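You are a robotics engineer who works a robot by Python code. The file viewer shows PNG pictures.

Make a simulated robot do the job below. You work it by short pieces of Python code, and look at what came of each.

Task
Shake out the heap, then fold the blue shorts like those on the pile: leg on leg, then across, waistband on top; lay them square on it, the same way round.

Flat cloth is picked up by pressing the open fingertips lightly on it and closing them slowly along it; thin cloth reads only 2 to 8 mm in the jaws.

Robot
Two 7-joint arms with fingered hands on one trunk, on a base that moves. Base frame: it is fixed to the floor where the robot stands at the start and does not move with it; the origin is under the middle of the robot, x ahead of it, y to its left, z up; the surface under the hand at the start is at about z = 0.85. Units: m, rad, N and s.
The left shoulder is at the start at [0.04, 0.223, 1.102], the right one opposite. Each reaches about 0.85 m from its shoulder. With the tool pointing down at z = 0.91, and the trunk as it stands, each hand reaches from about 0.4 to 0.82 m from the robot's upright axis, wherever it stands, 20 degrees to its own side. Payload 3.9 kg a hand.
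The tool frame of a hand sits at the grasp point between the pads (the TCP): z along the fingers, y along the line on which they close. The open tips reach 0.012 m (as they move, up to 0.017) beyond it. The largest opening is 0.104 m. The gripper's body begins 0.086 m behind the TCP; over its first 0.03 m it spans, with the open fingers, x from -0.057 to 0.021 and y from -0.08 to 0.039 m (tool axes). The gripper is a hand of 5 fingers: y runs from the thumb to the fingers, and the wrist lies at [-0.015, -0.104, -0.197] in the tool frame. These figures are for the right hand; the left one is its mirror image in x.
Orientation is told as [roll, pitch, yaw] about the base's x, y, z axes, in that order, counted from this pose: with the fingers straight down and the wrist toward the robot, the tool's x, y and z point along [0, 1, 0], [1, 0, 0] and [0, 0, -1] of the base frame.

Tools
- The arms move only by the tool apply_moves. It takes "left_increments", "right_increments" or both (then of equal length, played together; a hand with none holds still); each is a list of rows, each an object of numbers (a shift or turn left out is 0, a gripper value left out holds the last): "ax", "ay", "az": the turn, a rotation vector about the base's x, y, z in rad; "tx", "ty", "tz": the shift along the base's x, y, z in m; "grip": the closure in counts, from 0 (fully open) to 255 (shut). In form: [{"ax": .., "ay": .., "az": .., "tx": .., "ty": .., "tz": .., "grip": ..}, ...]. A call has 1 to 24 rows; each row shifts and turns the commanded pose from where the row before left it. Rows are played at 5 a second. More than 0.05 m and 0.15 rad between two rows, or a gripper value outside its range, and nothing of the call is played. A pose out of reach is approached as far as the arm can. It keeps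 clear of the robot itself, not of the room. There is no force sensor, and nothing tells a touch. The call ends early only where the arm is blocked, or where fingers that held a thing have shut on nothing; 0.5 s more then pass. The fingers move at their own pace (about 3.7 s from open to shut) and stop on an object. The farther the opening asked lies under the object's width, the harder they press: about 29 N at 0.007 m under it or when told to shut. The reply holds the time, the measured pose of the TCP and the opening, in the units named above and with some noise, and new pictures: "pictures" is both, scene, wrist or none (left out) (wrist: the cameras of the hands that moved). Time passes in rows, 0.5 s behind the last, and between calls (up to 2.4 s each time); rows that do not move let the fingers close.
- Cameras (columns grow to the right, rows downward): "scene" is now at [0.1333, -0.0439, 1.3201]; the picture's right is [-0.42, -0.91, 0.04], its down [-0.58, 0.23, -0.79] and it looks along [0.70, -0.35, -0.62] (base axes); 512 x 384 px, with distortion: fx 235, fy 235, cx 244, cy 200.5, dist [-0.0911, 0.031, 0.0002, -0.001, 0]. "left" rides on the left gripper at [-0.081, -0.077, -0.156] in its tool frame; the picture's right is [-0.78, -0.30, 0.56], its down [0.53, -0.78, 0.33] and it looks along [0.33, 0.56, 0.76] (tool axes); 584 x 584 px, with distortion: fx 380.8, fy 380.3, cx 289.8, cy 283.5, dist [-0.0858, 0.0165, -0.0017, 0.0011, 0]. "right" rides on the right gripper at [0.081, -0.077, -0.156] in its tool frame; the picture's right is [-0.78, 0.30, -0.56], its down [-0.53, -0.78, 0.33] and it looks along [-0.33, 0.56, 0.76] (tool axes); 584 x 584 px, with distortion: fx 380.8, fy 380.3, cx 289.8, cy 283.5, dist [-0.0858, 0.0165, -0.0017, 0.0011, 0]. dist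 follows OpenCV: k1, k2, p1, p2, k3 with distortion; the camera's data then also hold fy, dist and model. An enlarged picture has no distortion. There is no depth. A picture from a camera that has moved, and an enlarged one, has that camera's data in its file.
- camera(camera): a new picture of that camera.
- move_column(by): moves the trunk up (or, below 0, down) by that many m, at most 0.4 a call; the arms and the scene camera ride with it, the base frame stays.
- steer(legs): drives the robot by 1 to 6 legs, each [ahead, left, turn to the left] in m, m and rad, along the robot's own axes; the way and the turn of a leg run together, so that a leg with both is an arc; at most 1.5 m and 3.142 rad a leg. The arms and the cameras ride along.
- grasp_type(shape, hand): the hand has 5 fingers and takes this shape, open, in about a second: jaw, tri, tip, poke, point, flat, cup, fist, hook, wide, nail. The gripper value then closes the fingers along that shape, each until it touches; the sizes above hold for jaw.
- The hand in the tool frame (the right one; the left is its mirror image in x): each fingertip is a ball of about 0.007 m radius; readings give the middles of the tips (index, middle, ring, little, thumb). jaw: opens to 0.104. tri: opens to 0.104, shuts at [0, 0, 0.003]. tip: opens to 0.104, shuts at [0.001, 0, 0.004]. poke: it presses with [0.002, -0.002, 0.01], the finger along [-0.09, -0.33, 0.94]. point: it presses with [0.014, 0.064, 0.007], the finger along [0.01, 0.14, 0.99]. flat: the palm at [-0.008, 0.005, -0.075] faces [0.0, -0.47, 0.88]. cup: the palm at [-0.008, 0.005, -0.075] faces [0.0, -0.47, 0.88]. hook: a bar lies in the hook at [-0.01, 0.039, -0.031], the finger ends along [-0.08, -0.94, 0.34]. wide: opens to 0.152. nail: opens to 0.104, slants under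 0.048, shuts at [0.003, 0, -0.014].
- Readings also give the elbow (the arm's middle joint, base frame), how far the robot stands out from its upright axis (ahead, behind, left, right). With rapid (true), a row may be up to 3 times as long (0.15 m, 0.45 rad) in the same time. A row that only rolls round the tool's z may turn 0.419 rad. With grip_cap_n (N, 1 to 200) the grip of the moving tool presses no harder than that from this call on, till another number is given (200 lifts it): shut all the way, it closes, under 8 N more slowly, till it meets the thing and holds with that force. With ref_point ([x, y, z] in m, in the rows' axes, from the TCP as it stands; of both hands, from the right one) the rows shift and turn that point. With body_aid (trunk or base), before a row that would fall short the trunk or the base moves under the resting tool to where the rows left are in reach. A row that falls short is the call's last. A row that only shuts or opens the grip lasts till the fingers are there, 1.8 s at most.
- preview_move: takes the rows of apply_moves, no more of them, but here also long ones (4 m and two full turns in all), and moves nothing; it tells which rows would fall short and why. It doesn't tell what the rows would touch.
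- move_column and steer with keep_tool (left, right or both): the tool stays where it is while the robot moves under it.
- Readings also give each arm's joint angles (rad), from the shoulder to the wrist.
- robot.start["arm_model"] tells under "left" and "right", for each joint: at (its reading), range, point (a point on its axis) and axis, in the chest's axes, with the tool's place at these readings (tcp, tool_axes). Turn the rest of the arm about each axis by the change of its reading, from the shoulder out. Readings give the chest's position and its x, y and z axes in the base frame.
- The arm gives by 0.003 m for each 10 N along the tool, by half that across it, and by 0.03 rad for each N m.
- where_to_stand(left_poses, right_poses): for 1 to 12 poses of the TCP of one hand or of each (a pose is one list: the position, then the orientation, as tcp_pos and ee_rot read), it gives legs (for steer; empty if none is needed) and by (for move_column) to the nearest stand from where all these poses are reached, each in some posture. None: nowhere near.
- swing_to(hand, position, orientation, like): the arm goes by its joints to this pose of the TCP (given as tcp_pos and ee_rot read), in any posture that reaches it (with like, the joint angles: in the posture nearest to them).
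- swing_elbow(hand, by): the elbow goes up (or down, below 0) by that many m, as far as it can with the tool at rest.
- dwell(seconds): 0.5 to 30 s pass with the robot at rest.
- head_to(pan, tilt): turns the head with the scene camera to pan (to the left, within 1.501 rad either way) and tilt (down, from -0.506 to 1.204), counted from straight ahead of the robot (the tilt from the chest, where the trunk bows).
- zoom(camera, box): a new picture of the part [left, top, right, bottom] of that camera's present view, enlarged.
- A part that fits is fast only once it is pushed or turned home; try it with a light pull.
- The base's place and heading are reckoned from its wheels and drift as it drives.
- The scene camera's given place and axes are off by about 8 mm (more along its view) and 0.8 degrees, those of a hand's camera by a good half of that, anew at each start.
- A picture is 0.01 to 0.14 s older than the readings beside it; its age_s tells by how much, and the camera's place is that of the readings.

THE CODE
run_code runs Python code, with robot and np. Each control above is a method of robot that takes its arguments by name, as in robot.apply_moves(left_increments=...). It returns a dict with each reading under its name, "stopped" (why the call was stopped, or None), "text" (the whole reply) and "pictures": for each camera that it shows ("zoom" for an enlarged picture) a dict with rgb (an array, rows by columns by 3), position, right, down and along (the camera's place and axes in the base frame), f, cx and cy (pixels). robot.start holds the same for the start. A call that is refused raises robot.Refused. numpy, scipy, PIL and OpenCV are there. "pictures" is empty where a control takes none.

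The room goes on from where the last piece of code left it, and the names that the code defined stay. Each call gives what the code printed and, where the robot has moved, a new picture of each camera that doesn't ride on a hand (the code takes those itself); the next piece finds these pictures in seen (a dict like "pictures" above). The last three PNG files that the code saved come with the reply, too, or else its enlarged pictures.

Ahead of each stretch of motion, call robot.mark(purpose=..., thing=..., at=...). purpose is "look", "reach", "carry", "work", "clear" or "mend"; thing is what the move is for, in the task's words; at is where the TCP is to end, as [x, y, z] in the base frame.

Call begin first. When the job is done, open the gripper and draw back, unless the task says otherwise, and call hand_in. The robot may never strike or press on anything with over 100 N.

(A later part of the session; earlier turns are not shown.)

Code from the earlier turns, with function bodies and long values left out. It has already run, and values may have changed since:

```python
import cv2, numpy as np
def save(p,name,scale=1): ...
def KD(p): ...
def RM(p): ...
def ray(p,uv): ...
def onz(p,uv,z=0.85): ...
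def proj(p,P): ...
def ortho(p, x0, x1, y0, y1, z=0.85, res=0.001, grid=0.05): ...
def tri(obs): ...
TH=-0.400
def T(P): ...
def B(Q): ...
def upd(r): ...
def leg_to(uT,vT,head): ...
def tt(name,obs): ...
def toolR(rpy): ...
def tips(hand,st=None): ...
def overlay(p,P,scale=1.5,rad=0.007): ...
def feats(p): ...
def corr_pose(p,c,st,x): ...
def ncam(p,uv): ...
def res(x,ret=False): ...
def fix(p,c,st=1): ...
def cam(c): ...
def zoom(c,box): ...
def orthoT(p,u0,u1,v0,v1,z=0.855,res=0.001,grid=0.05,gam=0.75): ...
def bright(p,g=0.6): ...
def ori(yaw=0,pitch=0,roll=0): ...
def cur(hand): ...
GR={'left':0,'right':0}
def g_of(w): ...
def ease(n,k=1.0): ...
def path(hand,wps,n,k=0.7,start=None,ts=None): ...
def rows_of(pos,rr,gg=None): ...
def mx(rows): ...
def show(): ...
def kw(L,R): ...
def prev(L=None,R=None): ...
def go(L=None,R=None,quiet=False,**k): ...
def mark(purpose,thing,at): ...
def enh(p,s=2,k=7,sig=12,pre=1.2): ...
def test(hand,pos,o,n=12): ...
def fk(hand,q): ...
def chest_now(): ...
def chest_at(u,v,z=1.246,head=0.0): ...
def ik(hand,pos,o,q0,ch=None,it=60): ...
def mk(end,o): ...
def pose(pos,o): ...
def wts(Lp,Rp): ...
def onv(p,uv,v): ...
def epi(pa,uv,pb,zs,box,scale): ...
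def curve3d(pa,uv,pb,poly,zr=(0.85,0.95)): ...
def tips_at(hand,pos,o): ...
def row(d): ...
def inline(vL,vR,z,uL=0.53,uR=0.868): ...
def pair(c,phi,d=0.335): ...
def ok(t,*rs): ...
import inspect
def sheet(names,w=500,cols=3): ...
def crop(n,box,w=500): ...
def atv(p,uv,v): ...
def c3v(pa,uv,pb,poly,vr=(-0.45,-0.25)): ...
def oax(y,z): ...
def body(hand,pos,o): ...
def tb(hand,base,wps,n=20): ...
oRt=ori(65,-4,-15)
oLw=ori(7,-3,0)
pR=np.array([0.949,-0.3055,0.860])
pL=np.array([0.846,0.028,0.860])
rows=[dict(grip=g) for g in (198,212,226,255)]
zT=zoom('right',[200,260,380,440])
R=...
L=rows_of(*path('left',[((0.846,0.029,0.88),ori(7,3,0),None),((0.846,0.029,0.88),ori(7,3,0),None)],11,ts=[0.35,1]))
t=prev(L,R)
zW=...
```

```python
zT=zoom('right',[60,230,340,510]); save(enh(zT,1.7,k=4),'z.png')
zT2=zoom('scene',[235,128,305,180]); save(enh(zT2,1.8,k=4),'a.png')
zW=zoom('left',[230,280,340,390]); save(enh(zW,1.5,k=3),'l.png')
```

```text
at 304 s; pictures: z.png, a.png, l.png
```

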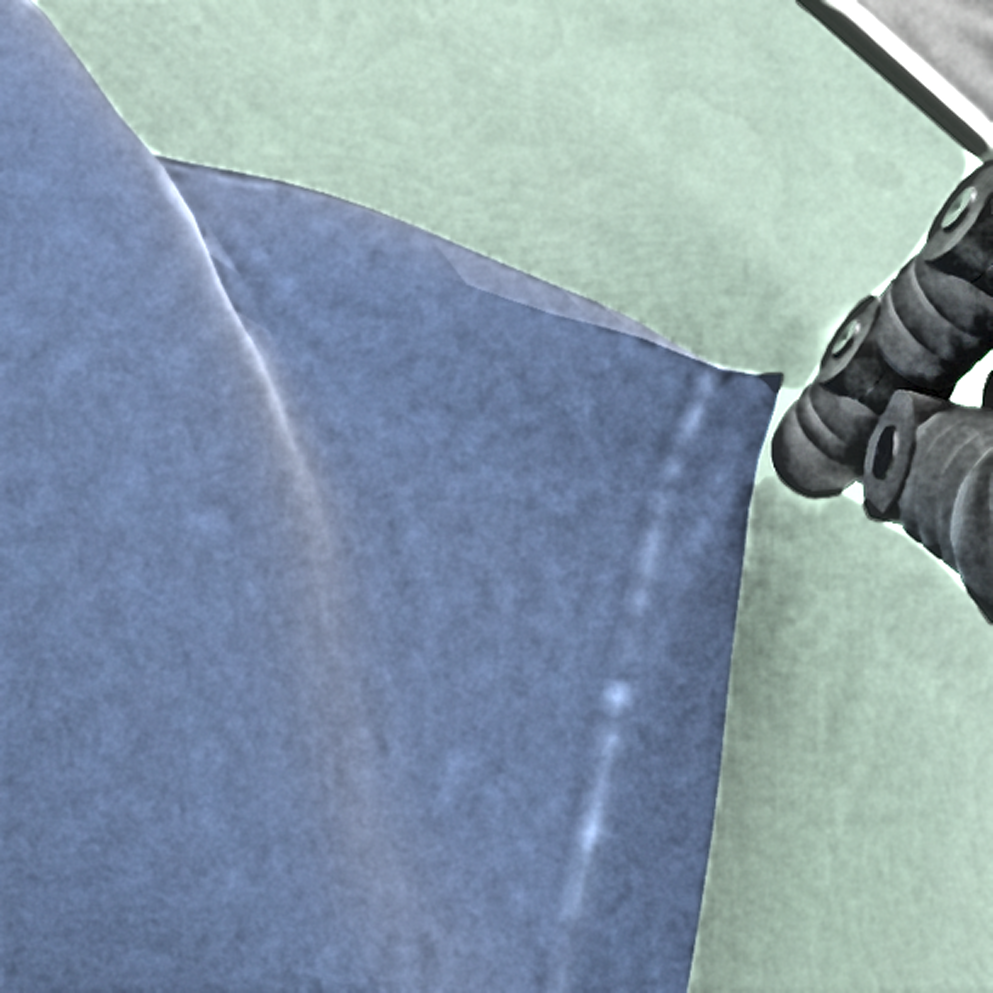

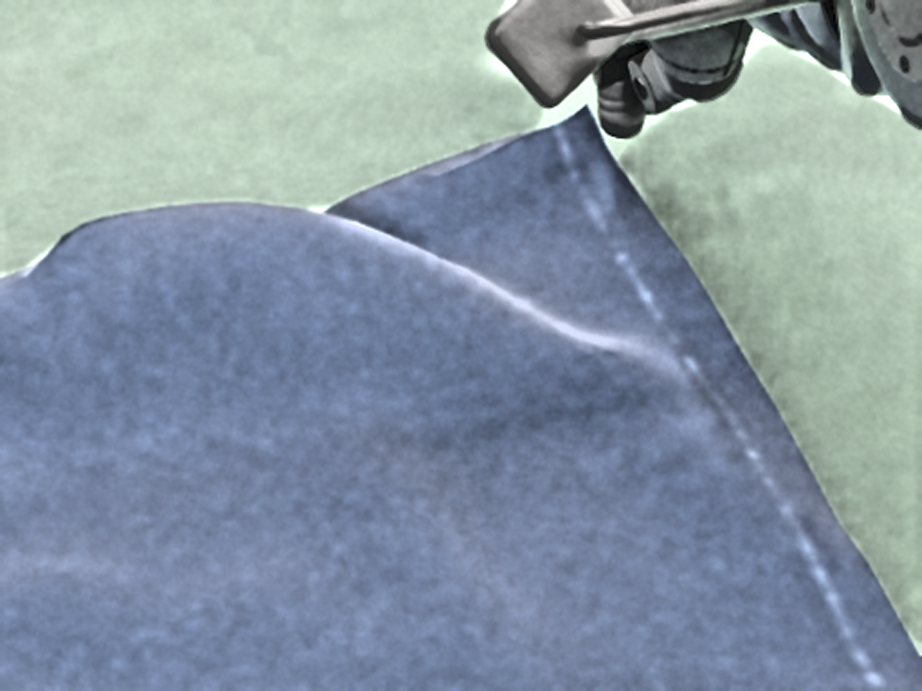

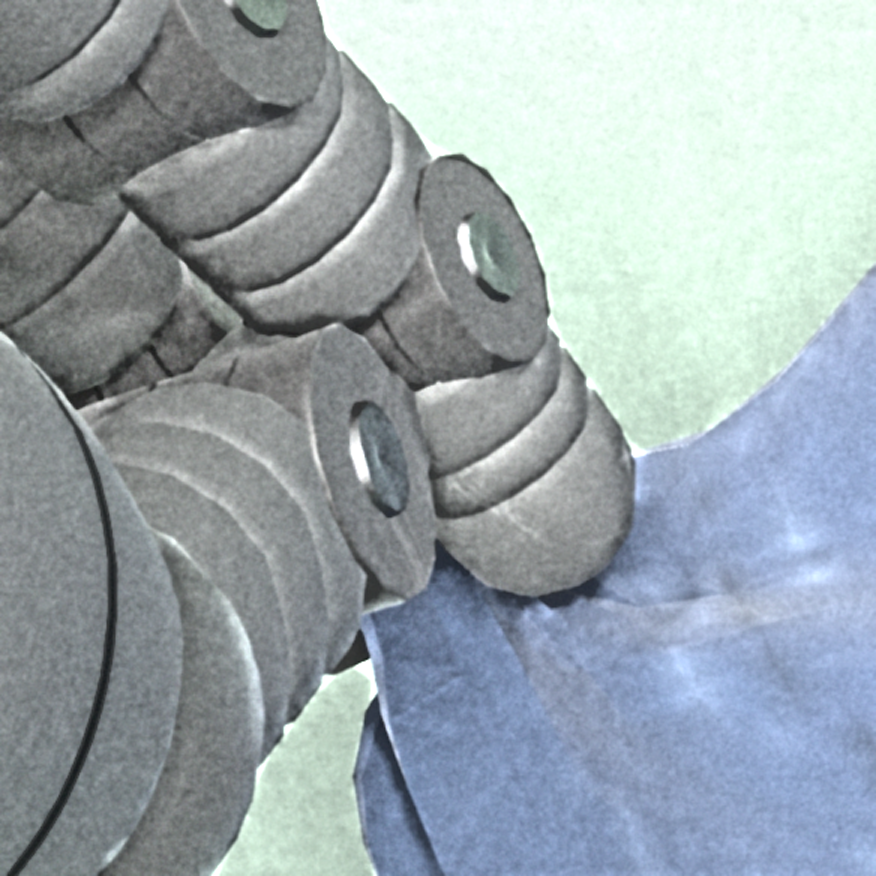

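```python
tt('tip',[(zT,(783,373),1.7),(zT2,(587,105),1.8)])
tt('stitch',[(zT,(708,366),1.7),(zT2,(560,128),1.8)])
tt('sliver',[(zT,(465,285),1.7),(zT2,(432,176),1.8)])
tt('dot',[(zT,(617,695),1.7),(zT2,(622,258),1.8)])
hem=np.array([(587,105),(610,150),(680,250),(760,380),(850,540),(920,655)])/1.8
for uv in [(755,480),(738,620),(718,800),(690,985)]: print('hem',curve3d(zT,np.array(uv)/1.7,zT2,hem,(0.845,0.92)))
seam=np.array([(330,210),(380,183),(440,160),(500,140),(560,126)])/1.8
for uv in [(300,183),(400,218),(520,268),(620,315)]: print('seam',curve3d(zT,np.array(uv)/1.7,zT2,seam,(0.845,0.92)))
top=np.array([(60,235),(130,210),(230,203),(330,212),(450,263),(570,330)])/1.8
for uv in [(60,30),(150,150),(215,270)]: print('ridge',curve3d(zT,np.array(uv)/1.7,zT2,top,(0.845,0.92)))
print(T(tips('right')))
```

```text
tip [ 1.0168 -0.3882  0.8565] [0.0009 0.0009]
stitch [ 1.016  -0.3798  0.8488] [0.0005 0.0005]
sliver [ 0.9964 -0.3388  0.8522] [0.0004 0.0004]
dot [ 0.9568 -0.3854  0.8524] [0.0003 0.0003]
hem (array([ 0.9498, -0.3678,  0.91  ]), np.float64(0.0))
hem (array([ 0.9814, -0.4016,  0.8458]), np.float64(2.0))
hem (array([ 0.9464, -0.3984,  0.864 ]), np.float64(2.4))
hem (array([ 0.9156, -0.3864,  0.8931]), np.float64(1.4))
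seam (array([ 0.9989, -0.3117,  0.845 ]), np.float64(3.8))
seam (array([ 1.0049, -0.3257,  0.845 ]), np.float64(1.2))
seam (array([ 1.011 , -0.3449,  0.8456]), np.float64(0.2))
seam (array([ 1.012 , -0.3618,  0.8499]), np.float64(0.1))
ridge (array([ 0.9828, -0.2802,  0.861 ]), np.float64(0.1))
ridge (array([ 0.9732, -0.299 ,  0.8651]), np.float64(0.3))
ridge (array([ 0.9665, -0.3137,  0.8629]), np.float64(0.3))
[[ 0.9908 -0.3899  0.8755]
 [ 0.978  -0.4025  0.9248]
 [ 0.9751 -0.4198  0.931 ]
 [ 0.9734 -0.4314  0.9364]
 [ 0.9986 -0.3981  0.8781]]
at 304 s; pictures: none, as the robot has not moved
```

```python
for zz in (0.857,): print(T(onz(zT,np.array([(783,373),(708,366),(620,315),(520,268),(400,218),(300,183),(755,480),(738,620),(718,800)])/1.7,zz)))
for p,o in [((0.975,-0.365,0.86),ori(17,2,0)),((0.972,-0.366,0.86),ori(17,3,0)),((0.975,-0.365,0.86),ori(10,4,0)),((0.975,-0.365,0.86),ori(17,3,-8))]:
    print(p,test('right',p,o,6))
```

```text
[[ 1.0171 -0.3889  0.857 ]
 [ 1.0081 -0.3765  0.857 ]
 [ 1.0054 -0.3602  0.857 ]
 [ 1.0007 -0.3437  0.857 ]
 [ 0.9947 -0.3259  0.857 ]
 [ 0.9892 -0.313   0.857 ]
 [ 0.9953 -0.391   0.857 ]
 [ 0.9734 -0.3962  0.857 ]
 [ 0.9502 -0.402   0.857 ]]
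(0.975, -0.365, 0.86) every row is in reach
(0.972, -0.366, 0.86) every row is in reach
(0.975, -0.365, 0.86) every row is in reach
(0.975, -0.365, 0.86) every row is in reach
at 304 s; pictures: scene
```

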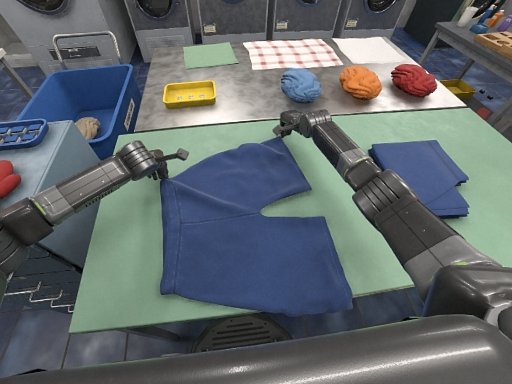

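```python
mark('mend','blue shorts, far hem corner',(0.973,-0.368,0.861))
R=rows_of(*path('right',[((0.975,-0.375,0.897),ori(12,6,0),None)],3)); go(None,R,quiet=True)
upd(robot.grasp_type(shape='jaw',hand='right')); GR['right']=0
go(None,[dict(grip=g_of(0.044))],quiet=True)
R=rows_of(*path('right',[((0.973,-0.368,0.88),ori(13,2,0),None),((0.973,-0.368,0.8605),ori(13,2,0),None)],4))
t=prev(None,R)
if ok(t,R):
    go(None,R); print(T(tips('right')))
    zT=zoom('right',[170,230,400,460]); save(enh(zT,1.5,k=3),'z.png')
```

```text
every row is in reach [(np.float64(0.013), np.float64(0.043))]
left [0.8447 0.0292 0.8779] yaw 7.3 pitch 2.9 roll -0.1 w 0.0 q [1.037, 0.63, -1.323, 1.506, 0.515, -1.112, 1.162] elb [0.5155 0.2418 1.112 ]
right [ 0.9733 -0.3675  0.8637] yaw 13.1 pitch 1.9 roll 0.0 w 0.0447 q [1.108, 0.187, -0.747, 0.445, 0.841, -0.754, -0.159] elb [ 0.5704 -0.4298  1.116 ]
base [ 0.2618 -0.1581] -0.002 chest [ 0.2368 -0.1571  1.2488] [-0.363, 0.029] stopped None t 309.7
[[ 1.0006 -0.3551  0.8615]
 [ 1.0043 -0.3717  0.8608]
 [ 1.0093 -0.3881  0.8647]
 [ 1.014  -0.4017  0.8775]
 [ 0.9444 -0.3755  0.8596]]
at 310 s; pictures: scene, z.png
```

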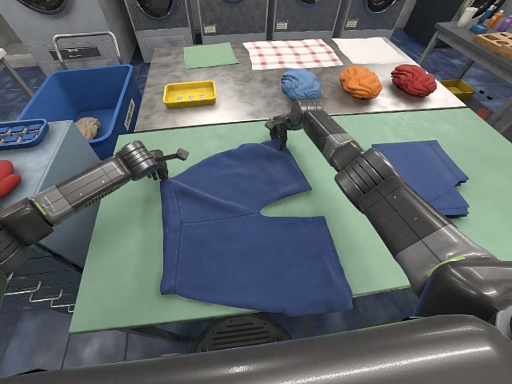

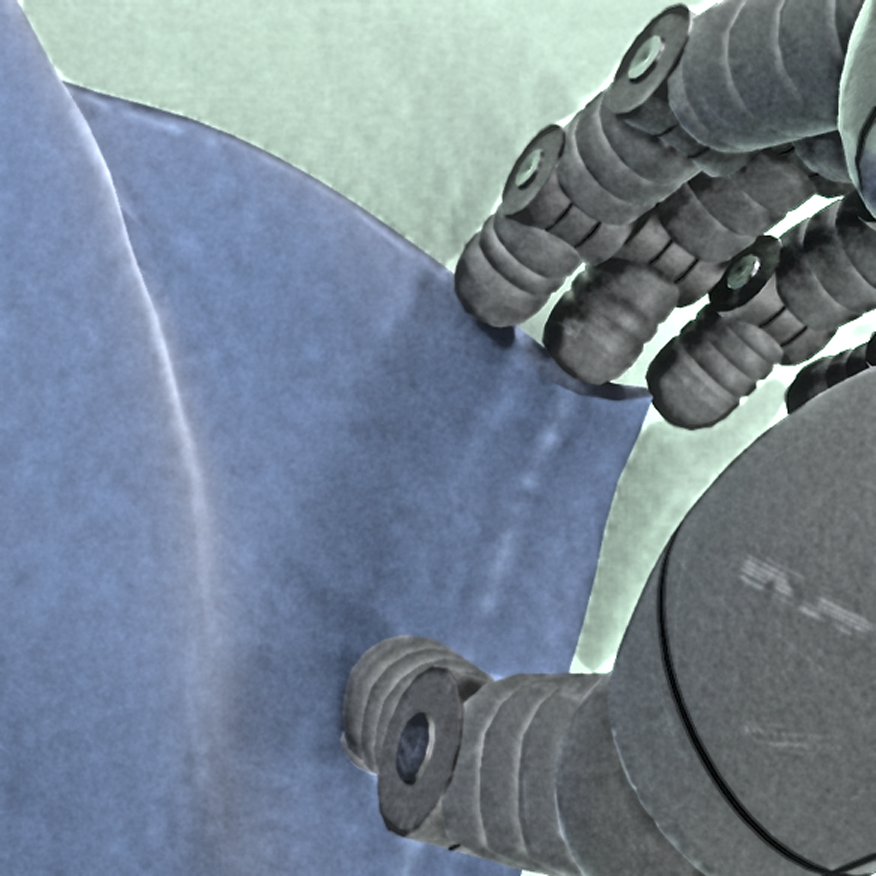

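```python
go(None,[dict(grip=g) for g in (161,175,189,203,217,231,255)]); print(T(tips('right')))
zT=zoom('right',[170,230,400,460]); save(enh(zT,1.5,k=3),'z.png')
```

```text
left [0.845  0.029  0.8778] yaw 7.3 pitch 2.9 roll -0.1 w 0.0 q [1.037, 0.63, -1.323, 1.506, 0.515, -1.112, 1.162] elb [0.5155 0.2418 1.112 ]
right [ 0.9734 -0.368   0.8627] yaw 13.0 pitch 2.1 roll -0.1 w 0.0084 q [1.103, 0.188, -0.747, 0.452, 0.84, -0.75, -0.157] elb [ 0.5695 -0.4302  1.115 ]
base [ 0.2618 -0.1581] -0.002 chest [ 0.237  -0.1572  1.2487] [-0.363, 0.029] stopped None t 313.1
[[ 0.9833 -0.3556  0.8583]
 [ 0.9866 -0.376   0.8598]
 [ 0.9863 -0.3939  0.8626]
 [ 0.9909 -0.4073  0.8756]
 [ 0.9707 -0.365   0.863 ]]
at 313 s; pictures: scene, z.png
```

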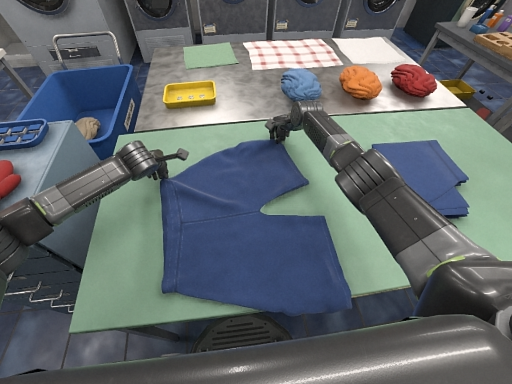

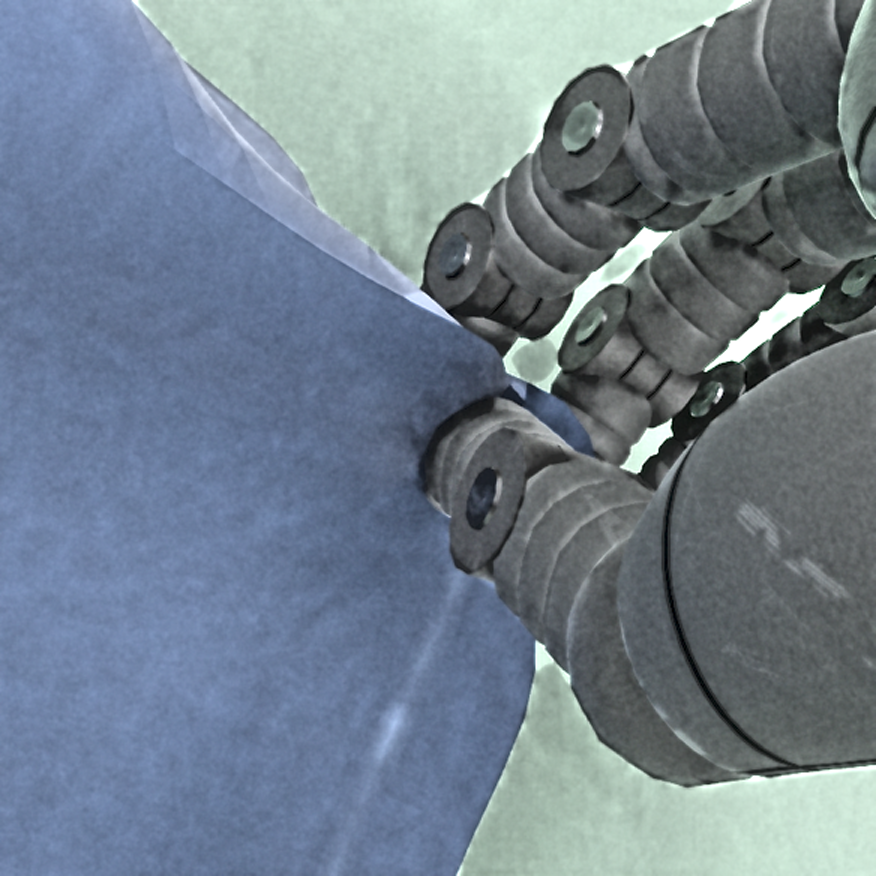

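```python
z=zoom('scene',[100,100,400,335]); save(orthoT(z,0.35,1.05,-0.55,0.15,res=0.0007),'o.png')
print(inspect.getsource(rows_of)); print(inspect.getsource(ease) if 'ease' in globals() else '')
```

```text
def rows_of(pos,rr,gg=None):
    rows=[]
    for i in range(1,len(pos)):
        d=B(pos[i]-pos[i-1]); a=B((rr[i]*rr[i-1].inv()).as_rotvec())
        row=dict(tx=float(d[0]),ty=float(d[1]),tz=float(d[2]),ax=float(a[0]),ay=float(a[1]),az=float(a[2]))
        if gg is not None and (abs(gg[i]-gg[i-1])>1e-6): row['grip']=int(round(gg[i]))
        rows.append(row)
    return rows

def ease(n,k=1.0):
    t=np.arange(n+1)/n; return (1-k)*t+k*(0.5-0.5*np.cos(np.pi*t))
at 314 s; pictures: o.png
```

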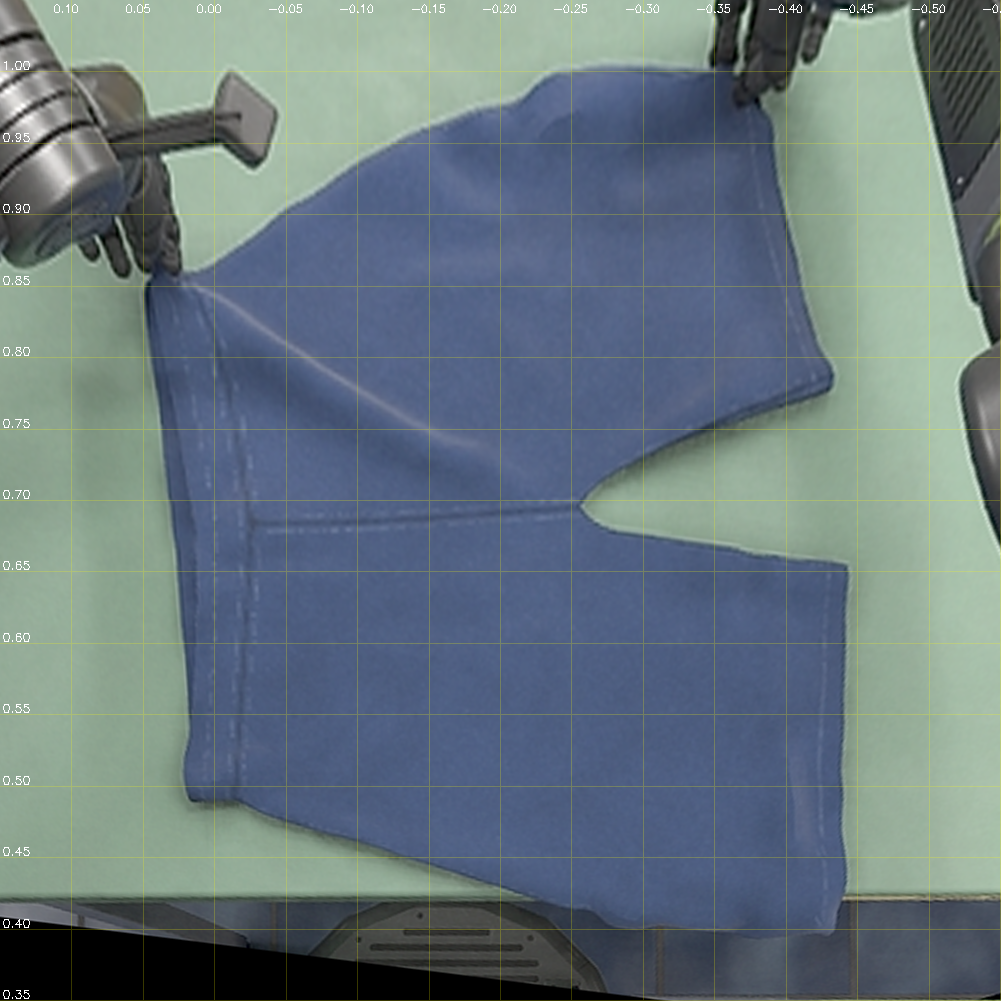

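```python
L1=[((0.825,0.026,0.93),ori(6,6,0),None),((0.783,0.02,0.978),ori(3,14,0),None)]
R1=[((0.955,-0.372,0.955),ori(11,5,0),None),((0.895,-0.378,1.045),ori(7,10,0),None),((0.808,-0.38,1.108),ori(3,16,0),None)]
L=rows_of(*path('left',L1,13,k=0.6)); R=rows_of(*path('right',R1,13,k=0.6)); t=prev(L,R)
pl=path('left',L1,13,k=0.6)[0]; pr=path('right',R1,13,k=0.6)[0]; print(np.linalg.norm(pl-pr,axis=1).round(3))
b0=np.array([0.2618,-0.1581,0])
for bu in (0.05,0.02):
    for pit in (45,60):
        print(bu,pit,tb('right',(bu,-0.158),[((0.6,-0.38,1.1),ori(3,16,0)),((0.415,-0.412,0.88),ori(-7,pit,0))],24),'|',tb('left',(bu,-0.158),[((0.57,0.02,0.98),ori(3,16,0)),((0.51,-0.002,0.89),ori(-1,45,0))],24))
```

```text
every row is in reach [(np.float64(0.0119), np.float64(0.028)), (np.float64(0.0331), np.float64(0.034))]
[0.418 0.418 0.418 0.418 0.419 0.42  0.421 0.421 0.422 0.422 0.422 0.422
 0.421 0.421]
0.05 45 every row is in reach | every row is in reach
0.05 60 every row is in reach | every row is in reach
0.02 45 every row is in reach | every row is in reach
0.02 60 every row is in reach | every row is in reach
at 314 s; pictures: scene
```

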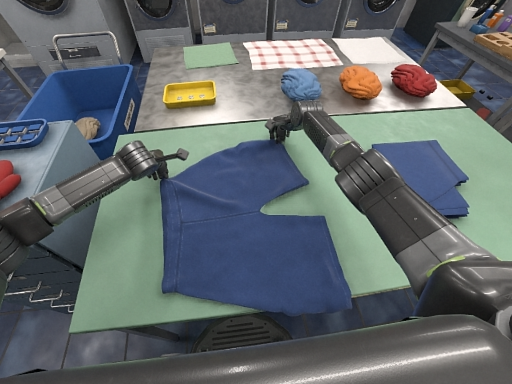

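```python
mark('work','blue shorts, leg on leg',(0.415,-0.412,0.88))
if ok(t,L,R):
    go(L,R)
    z=zoom('scene',[100,40,420,335]); save(enh(z,1.8,k=3),'a.png')
```

```text
left [0.7823 0.0191 0.9783] yaw 3.0 pitch 13.9 roll 0.1 w 0.0 q [1.061, 0.822, -1.286, 2.007, 0.375, -1.307, 1.279] elb [0.486  0.2912 1.138 ]
right [ 0.8071 -0.38    1.1058] yaw 2.9 pitch 15.6 roll -0.1 w 0.0006 q [0.909, 0.735, -0.618, 1.981, 0.602, -1.473, 0.689] elb [ 0.4807 -0.5926  1.107 ]
base [ 0.2618 -0.1581] -0.002 chest [ 0.2367 -0.1579  1.2489] [-0.363, 0.029] stopped None t 317.3
at 318 s; pictures: scene, a.png
```

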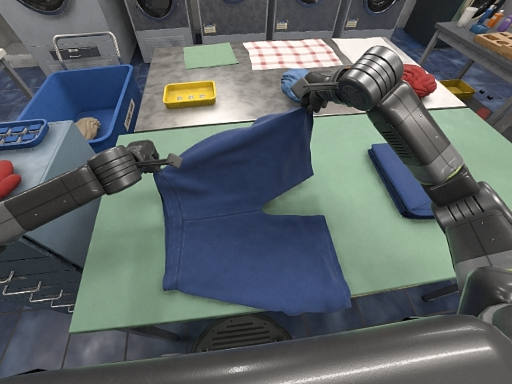

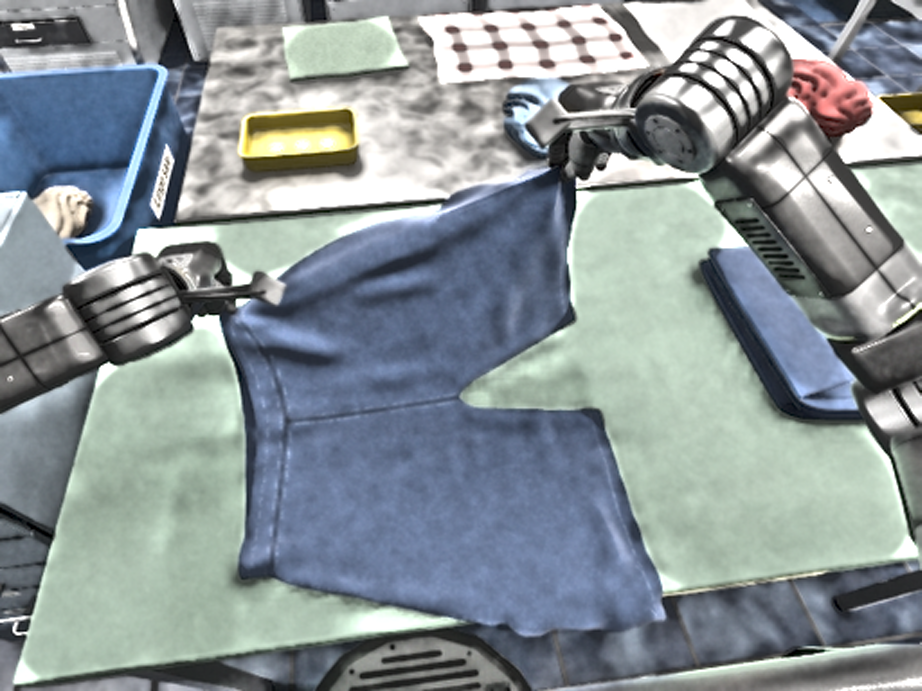

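```python
upd(robot.steer(legs=[leg_to(0.052,-0.165,TH)])); show()
z=zoom('scene',[100,30,420,290]); save(enh(z,1.8,k=3),'a.png')
save(enh(cam('right'),1.4,k=3),'r.png'); save(enh(cam('left'),1.4,k=3),'l.png')
```

```text
left [0.5686 0.0135 0.9779] yaw 3.1 pitch 13.8 roll 0.1 w 0.0 q [1.061, 0.822, -1.286, 2.005, 0.377, -1.306, 1.278] elb [0.2704 0.2848 1.138 ]
right [ 0.5945 -0.3861  1.1056] yaw 3.0 pitch 15.6 roll -0.1 w 0.0006 q [0.909, 0.735, -0.618, 1.979, 0.602, -1.471, 0.688] elb [ 0.2684 -0.5988  1.107 ]
base [ 0.0516 -0.1663] 0.003 chest [ 0.0231 -0.1649  1.2489] [-0.363, 0.028] stopped None t 319.9
at 321 s; pictures: scene, a.png, r.png, l.png
```

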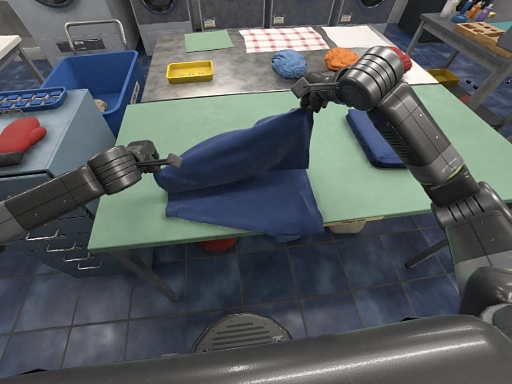

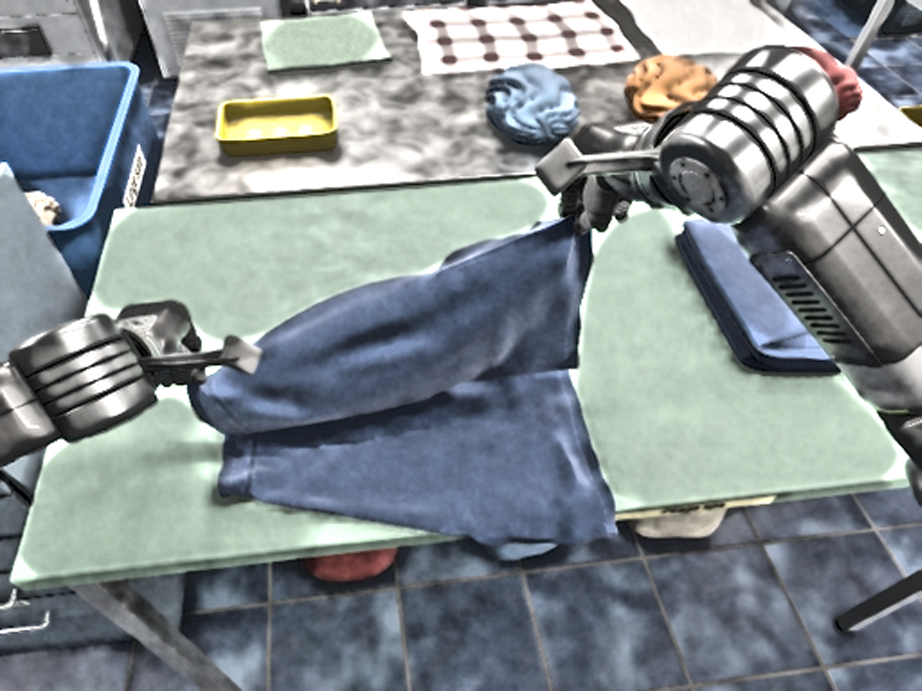

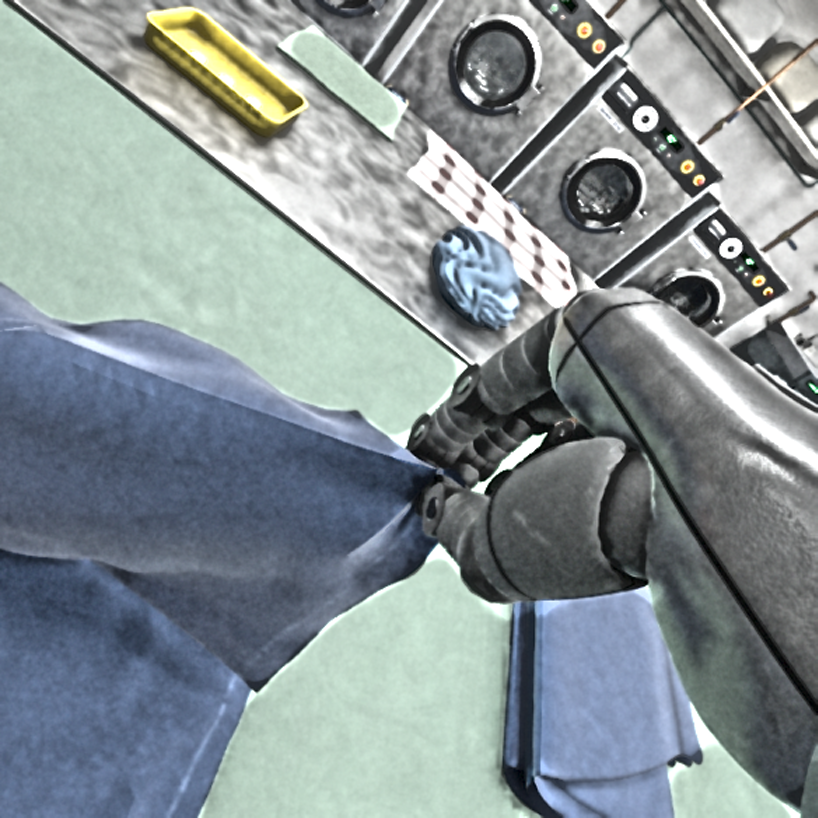

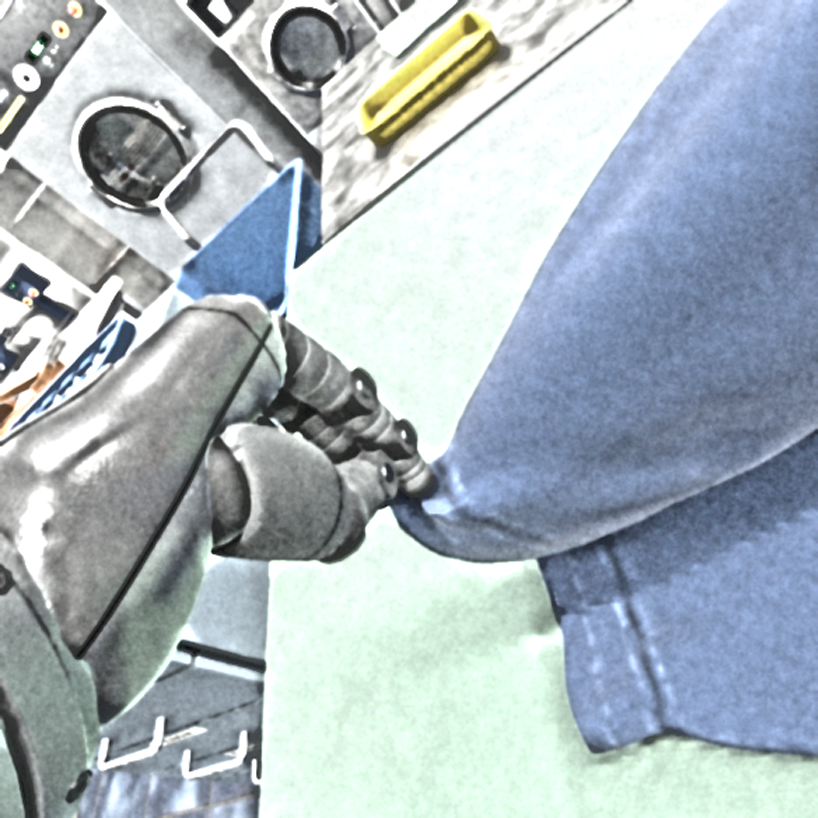

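```python
l_=cam('left'); r_=cam('right')
print('near waist',T(onz(l_,np.array([(592,750),(665,730),(563,615)])/1.4,0.862)))
print('inner',T(onz(r_,np.array([(250,690)])/1.4,0.857)))
print('scene',T(onz(z,np.array([(220,495),(616,533),(568,370)])/1.8,0.857)))
L3=[((0.545,0.008,0.945),ori(1,40,0),None),((0.522,0.0,0.908),ori(-1,66,0),None)]
R3=[((0.515,-0.395,1.045),ori(0,28,0),None),((0.455,-0.405,0.965),ori(-4,44,0),None),((0.428,-0.41,0.905),ori(-7,58,0),None)]
L=rows_of(*path('left',L3,13,k=0.6)); R=rows_of(*path('right',R3,13,k=0.6)); t=prev(L,R)
pl=path('left',L3,13,k=0.6)[0]; pr=path('right',R3,13,k=0.6)[0]; print(np.linalg.norm(pl-pr,axis=1).round(3))
```

```text
near waist [[ 0.4923  0.0128  0.862 ]
 [ 0.492  -0.0189  0.862 ]
 [ 0.5497  0.0073  0.862 ]]
inner [[ 0.5979 -0.4432  0.857 ]]
scene [[ 0.4961  0.0131  0.857 ]
 [ 0.3908 -0.4306  0.857 ]
 [ 0.6367 -0.4431  0.857 ]]
every row is in reach [(np.float64(0.0087), np.float64(0.094)), (np.float64(0.0307), np.float64(0.084))]
[0.42  0.419 0.418 0.417 0.417 0.416 0.417 0.418 0.419 0.42  0.42  0.421
 0.421 0.421]
at 323 s; pictures: scene
```

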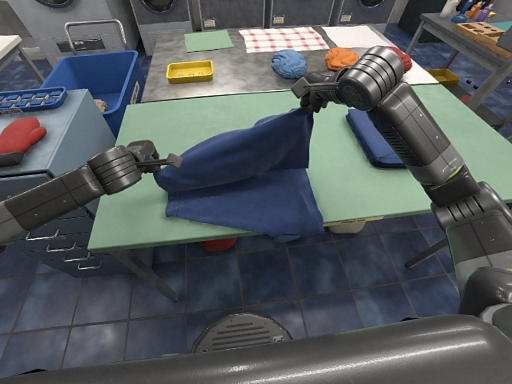

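```python
tt('inner corner',[(r_,(257,691),1.4),(z,(577,367),1.8)])
zz=zoom('right',[40,330,330,584]); save(enh(zz,1.5,k=3),'r.png')
```

```text
inner corner [ 0.5753 -0.4209  0.9313] [0.0002 0.0002]
at 323 s; pictures: r.png
```

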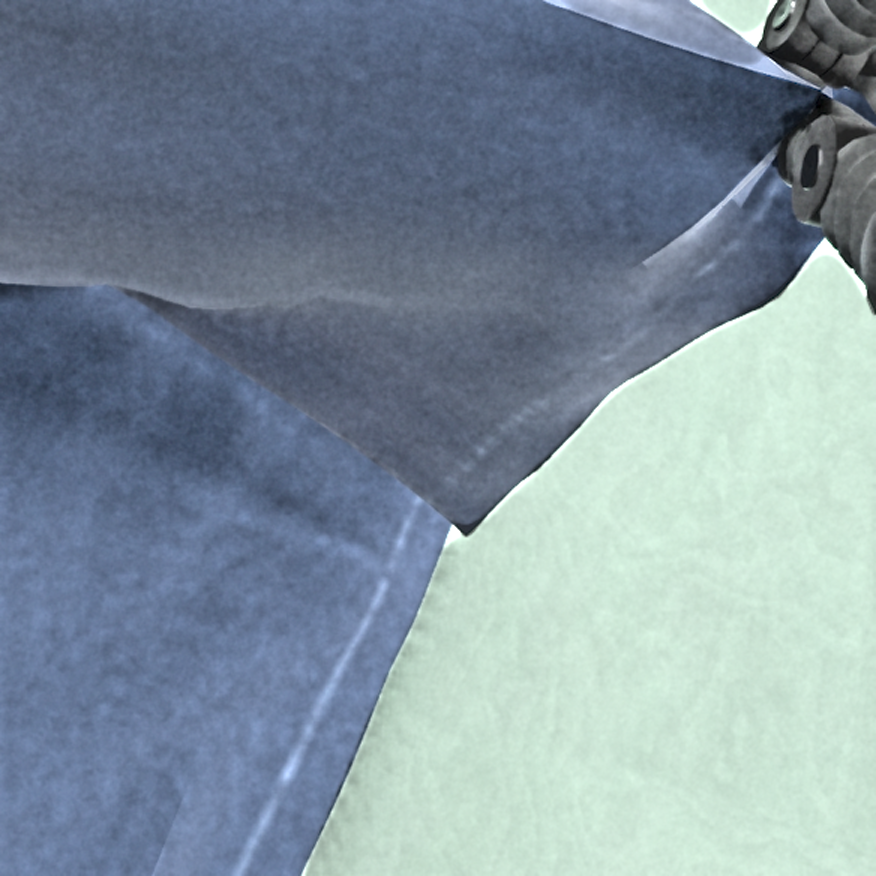

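```python
L3=[((0.585,0.012,0.975),ori(2,35,0),None)]
R3=[((0.655,-0.388,1.085),ori(3,14,0),None),((0.672,-0.388,1.03),ori(3,14,0),None)]
L=rows_of(*path('left',L3,7,k=0.6)); R=rows_of(*path('right',R3,7,k=0.6)); t=prev(L,R)
if ok(t,L,R):
    go(L,R)
    z=zoom('scene',[140,70,400,270]); save(enh(z,1.8,k=3),'a.png')
    r_=cam('right'); save(enh(r_,1.4,k=3),'r.png')
```

```text
every row is in reach [(np.float64(0.0032), np.float64(0.071)), (np.float64(0.0211), np.float64(0.009))]
left [0.5846 0.0111 0.9751] yaw 2.0 pitch 34.9 roll 0.1 w 0.0 q [0.881, 0.833, -1.319, 2.03, -0.208, -1.19, 1.496] elb [0.2455 0.2873 1.103 ]
right [ 0.6713 -0.3877  1.0304] yaw 3.0 pitch 14.3 roll 0.1 w 0.0006 q [0.888, 0.609, -0.682, 1.623, 0.518, -1.215, 0.571] elb [ 0.2844 -0.5648  1.086 ]
base [ 0.0517 -0.1664] 0.003 chest [ 0.0233 -0.165   1.2489] [-0.363, 0.028] stopped None t 324.3
at 325 s; pictures: scene, a.png, r.png
```

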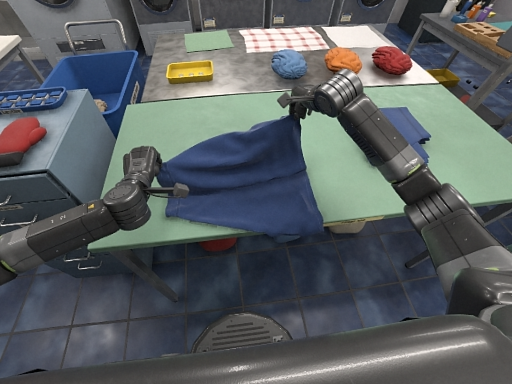

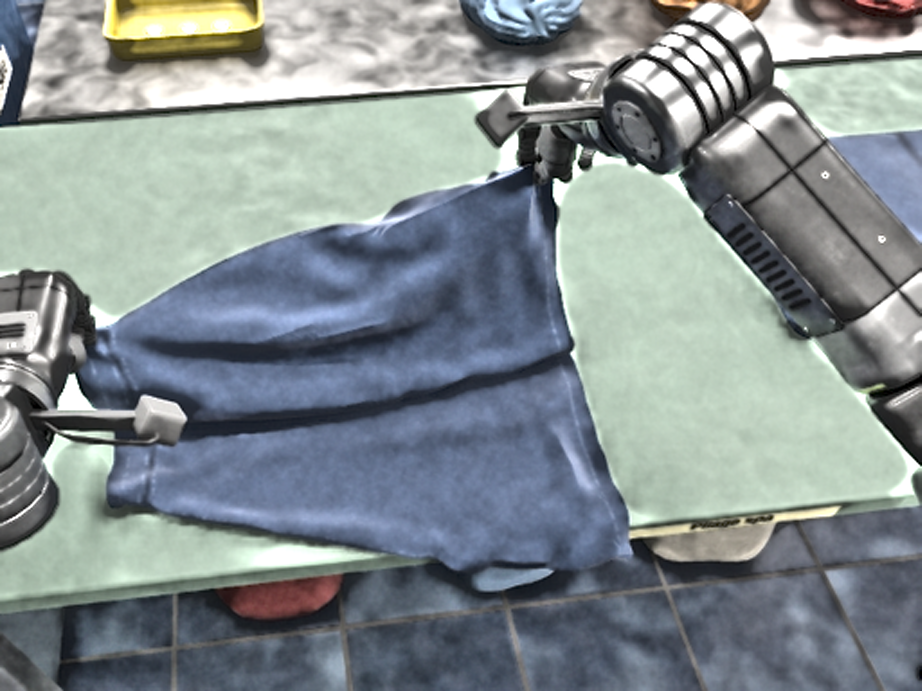

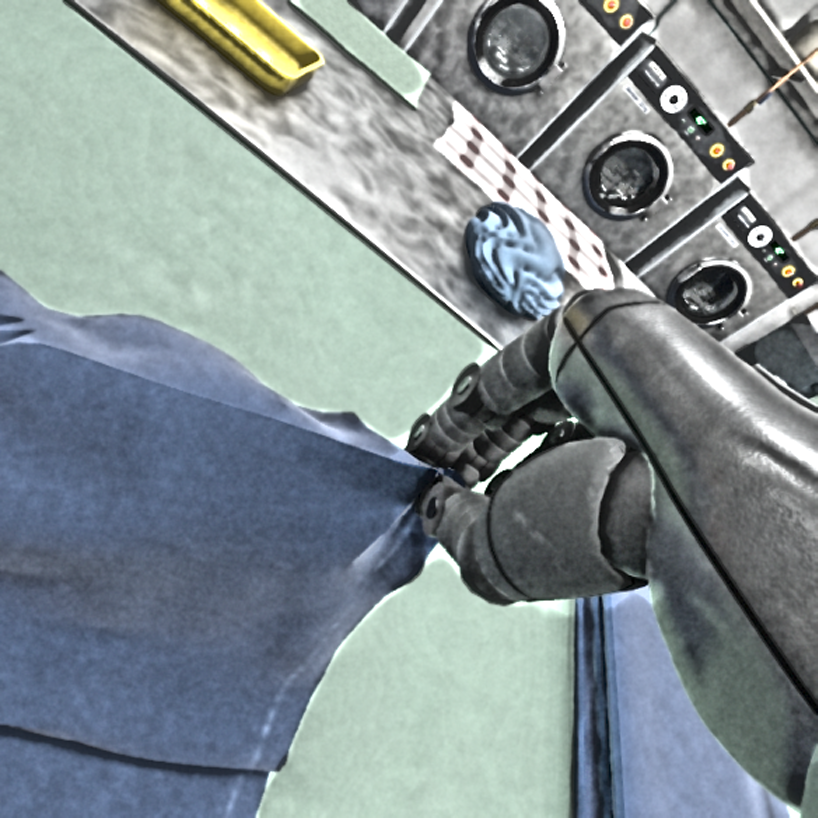

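```python
tt('inner corner',[(r_,(281,770),1.4),(z,(572,350),1.8)])
L3=[((0.548,0.008,0.962),ori(1,62,0),None)]
R3=[((0.655,-0.39,1.085),ori(3,20,0),None),((0.585,-0.397,1.083),ori(1,32,0),None)]
L=rows_of(*path('left',L3,7,k=0.6)); R=rows_of(*path('right',R3,7,k=0.6)); t=prev(L,R)
if ok(t,L,R):
    go(L,R)
    z=zoom('scene',[140,70,400,270]); save(enh(z,1.8,k=3),'a.png')
    r_=cam('right'); save(enh(r_,1.4,k=3),'r.png'); l_=cam('left'); save(enh(l_,1.4,k=3),'l.png')
```

```text
inner corner [ 0.6158 -0.4425  0.8671] [0.0021 0.0021]
every row is in reach [(np.float64(0.0074), np.float64(0.09)), (np.float64(0.0228), np.float64(0.068))]
left [0.5484 0.0097 0.9618] yaw 1.4 pitch 62.0 roll -0.4 w 0.0 q [0.623, 0.812, -1.415, 1.936, -1.072, -1.267, 1.909] elb [0.2031 0.2824 1.056 ]
right [ 0.5846 -0.3971  1.0829] yaw 1.1 pitch 31.6 roll 0.1 w 0.0006 q [0.618, 0.824, -0.565, 2.15, 0.251, -1.194, 0.845] elb [ 0.2073 -0.6213  1.071 ]
base [ 0.0517 -0.1664] 0.003 chest [ 0.0223 -0.165   1.2491] [-0.363, 0.028] stopped None t 327.7
at 328 s; pictures: scene, a.png, r.png, l.png
```

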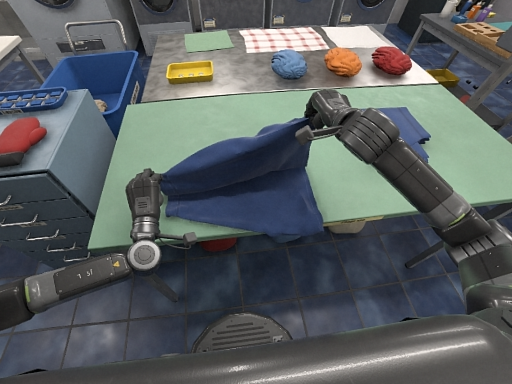

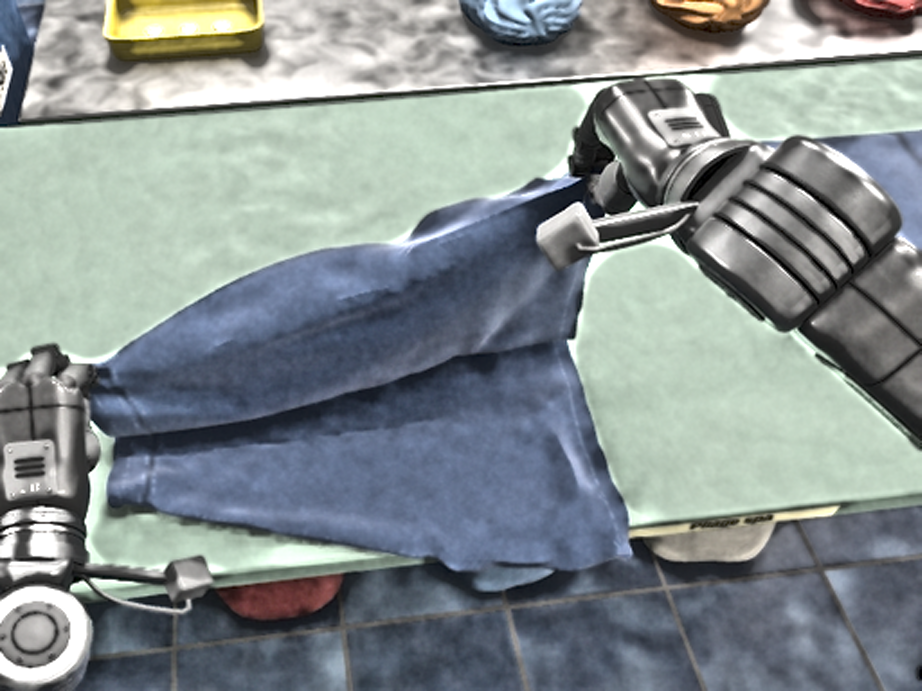

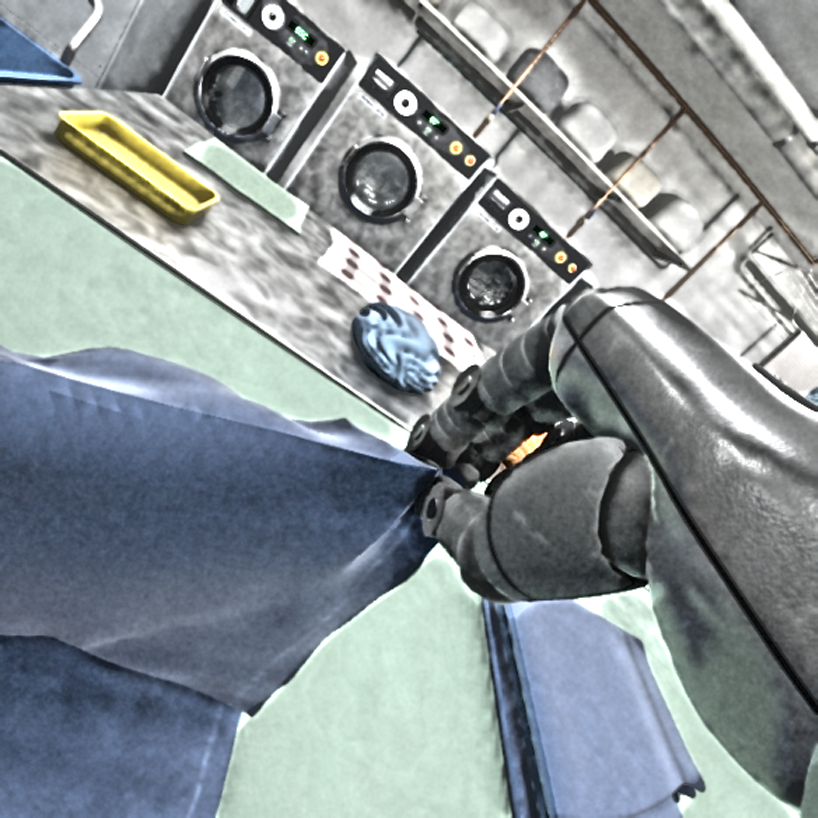

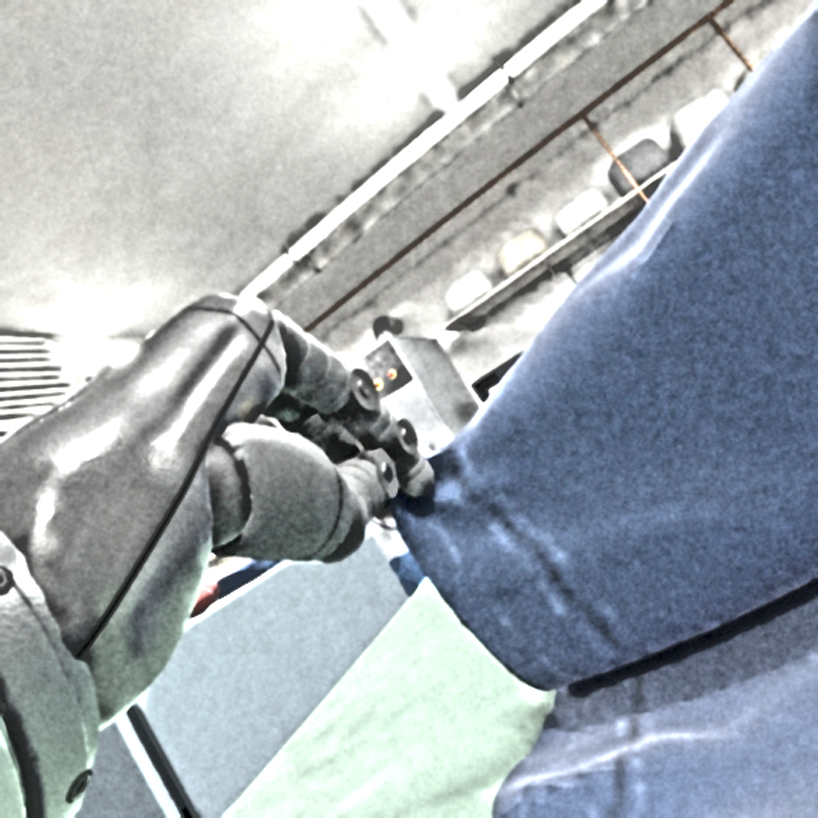

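```python
zl=zoom('left',[250,300,450,584]); save(enh(zl,1.6,k=3),'l.png')
zs=zoom('scene',[150,160,230,225]); save(enh(zs,1.6,k=3),'a.png')
tt('inner corner',[(r_,(252,716),1.4),(z,(573,339),1.8)])
tt('crotchish',[(r_,(40,636),1.4),(z,(460,356),1.8)])
print(T(l_['position']))
```

```text
inner corner [ 0.6143 -0.4392  0.8845] [0.0015 0.0015]
crotchish [ 0.6067 -0.3213  0.8861] [0.0019 0.0019]
[ 0.3705 -0.0782  0.9654]
at 328 s; pictures: l.png, a.png
```

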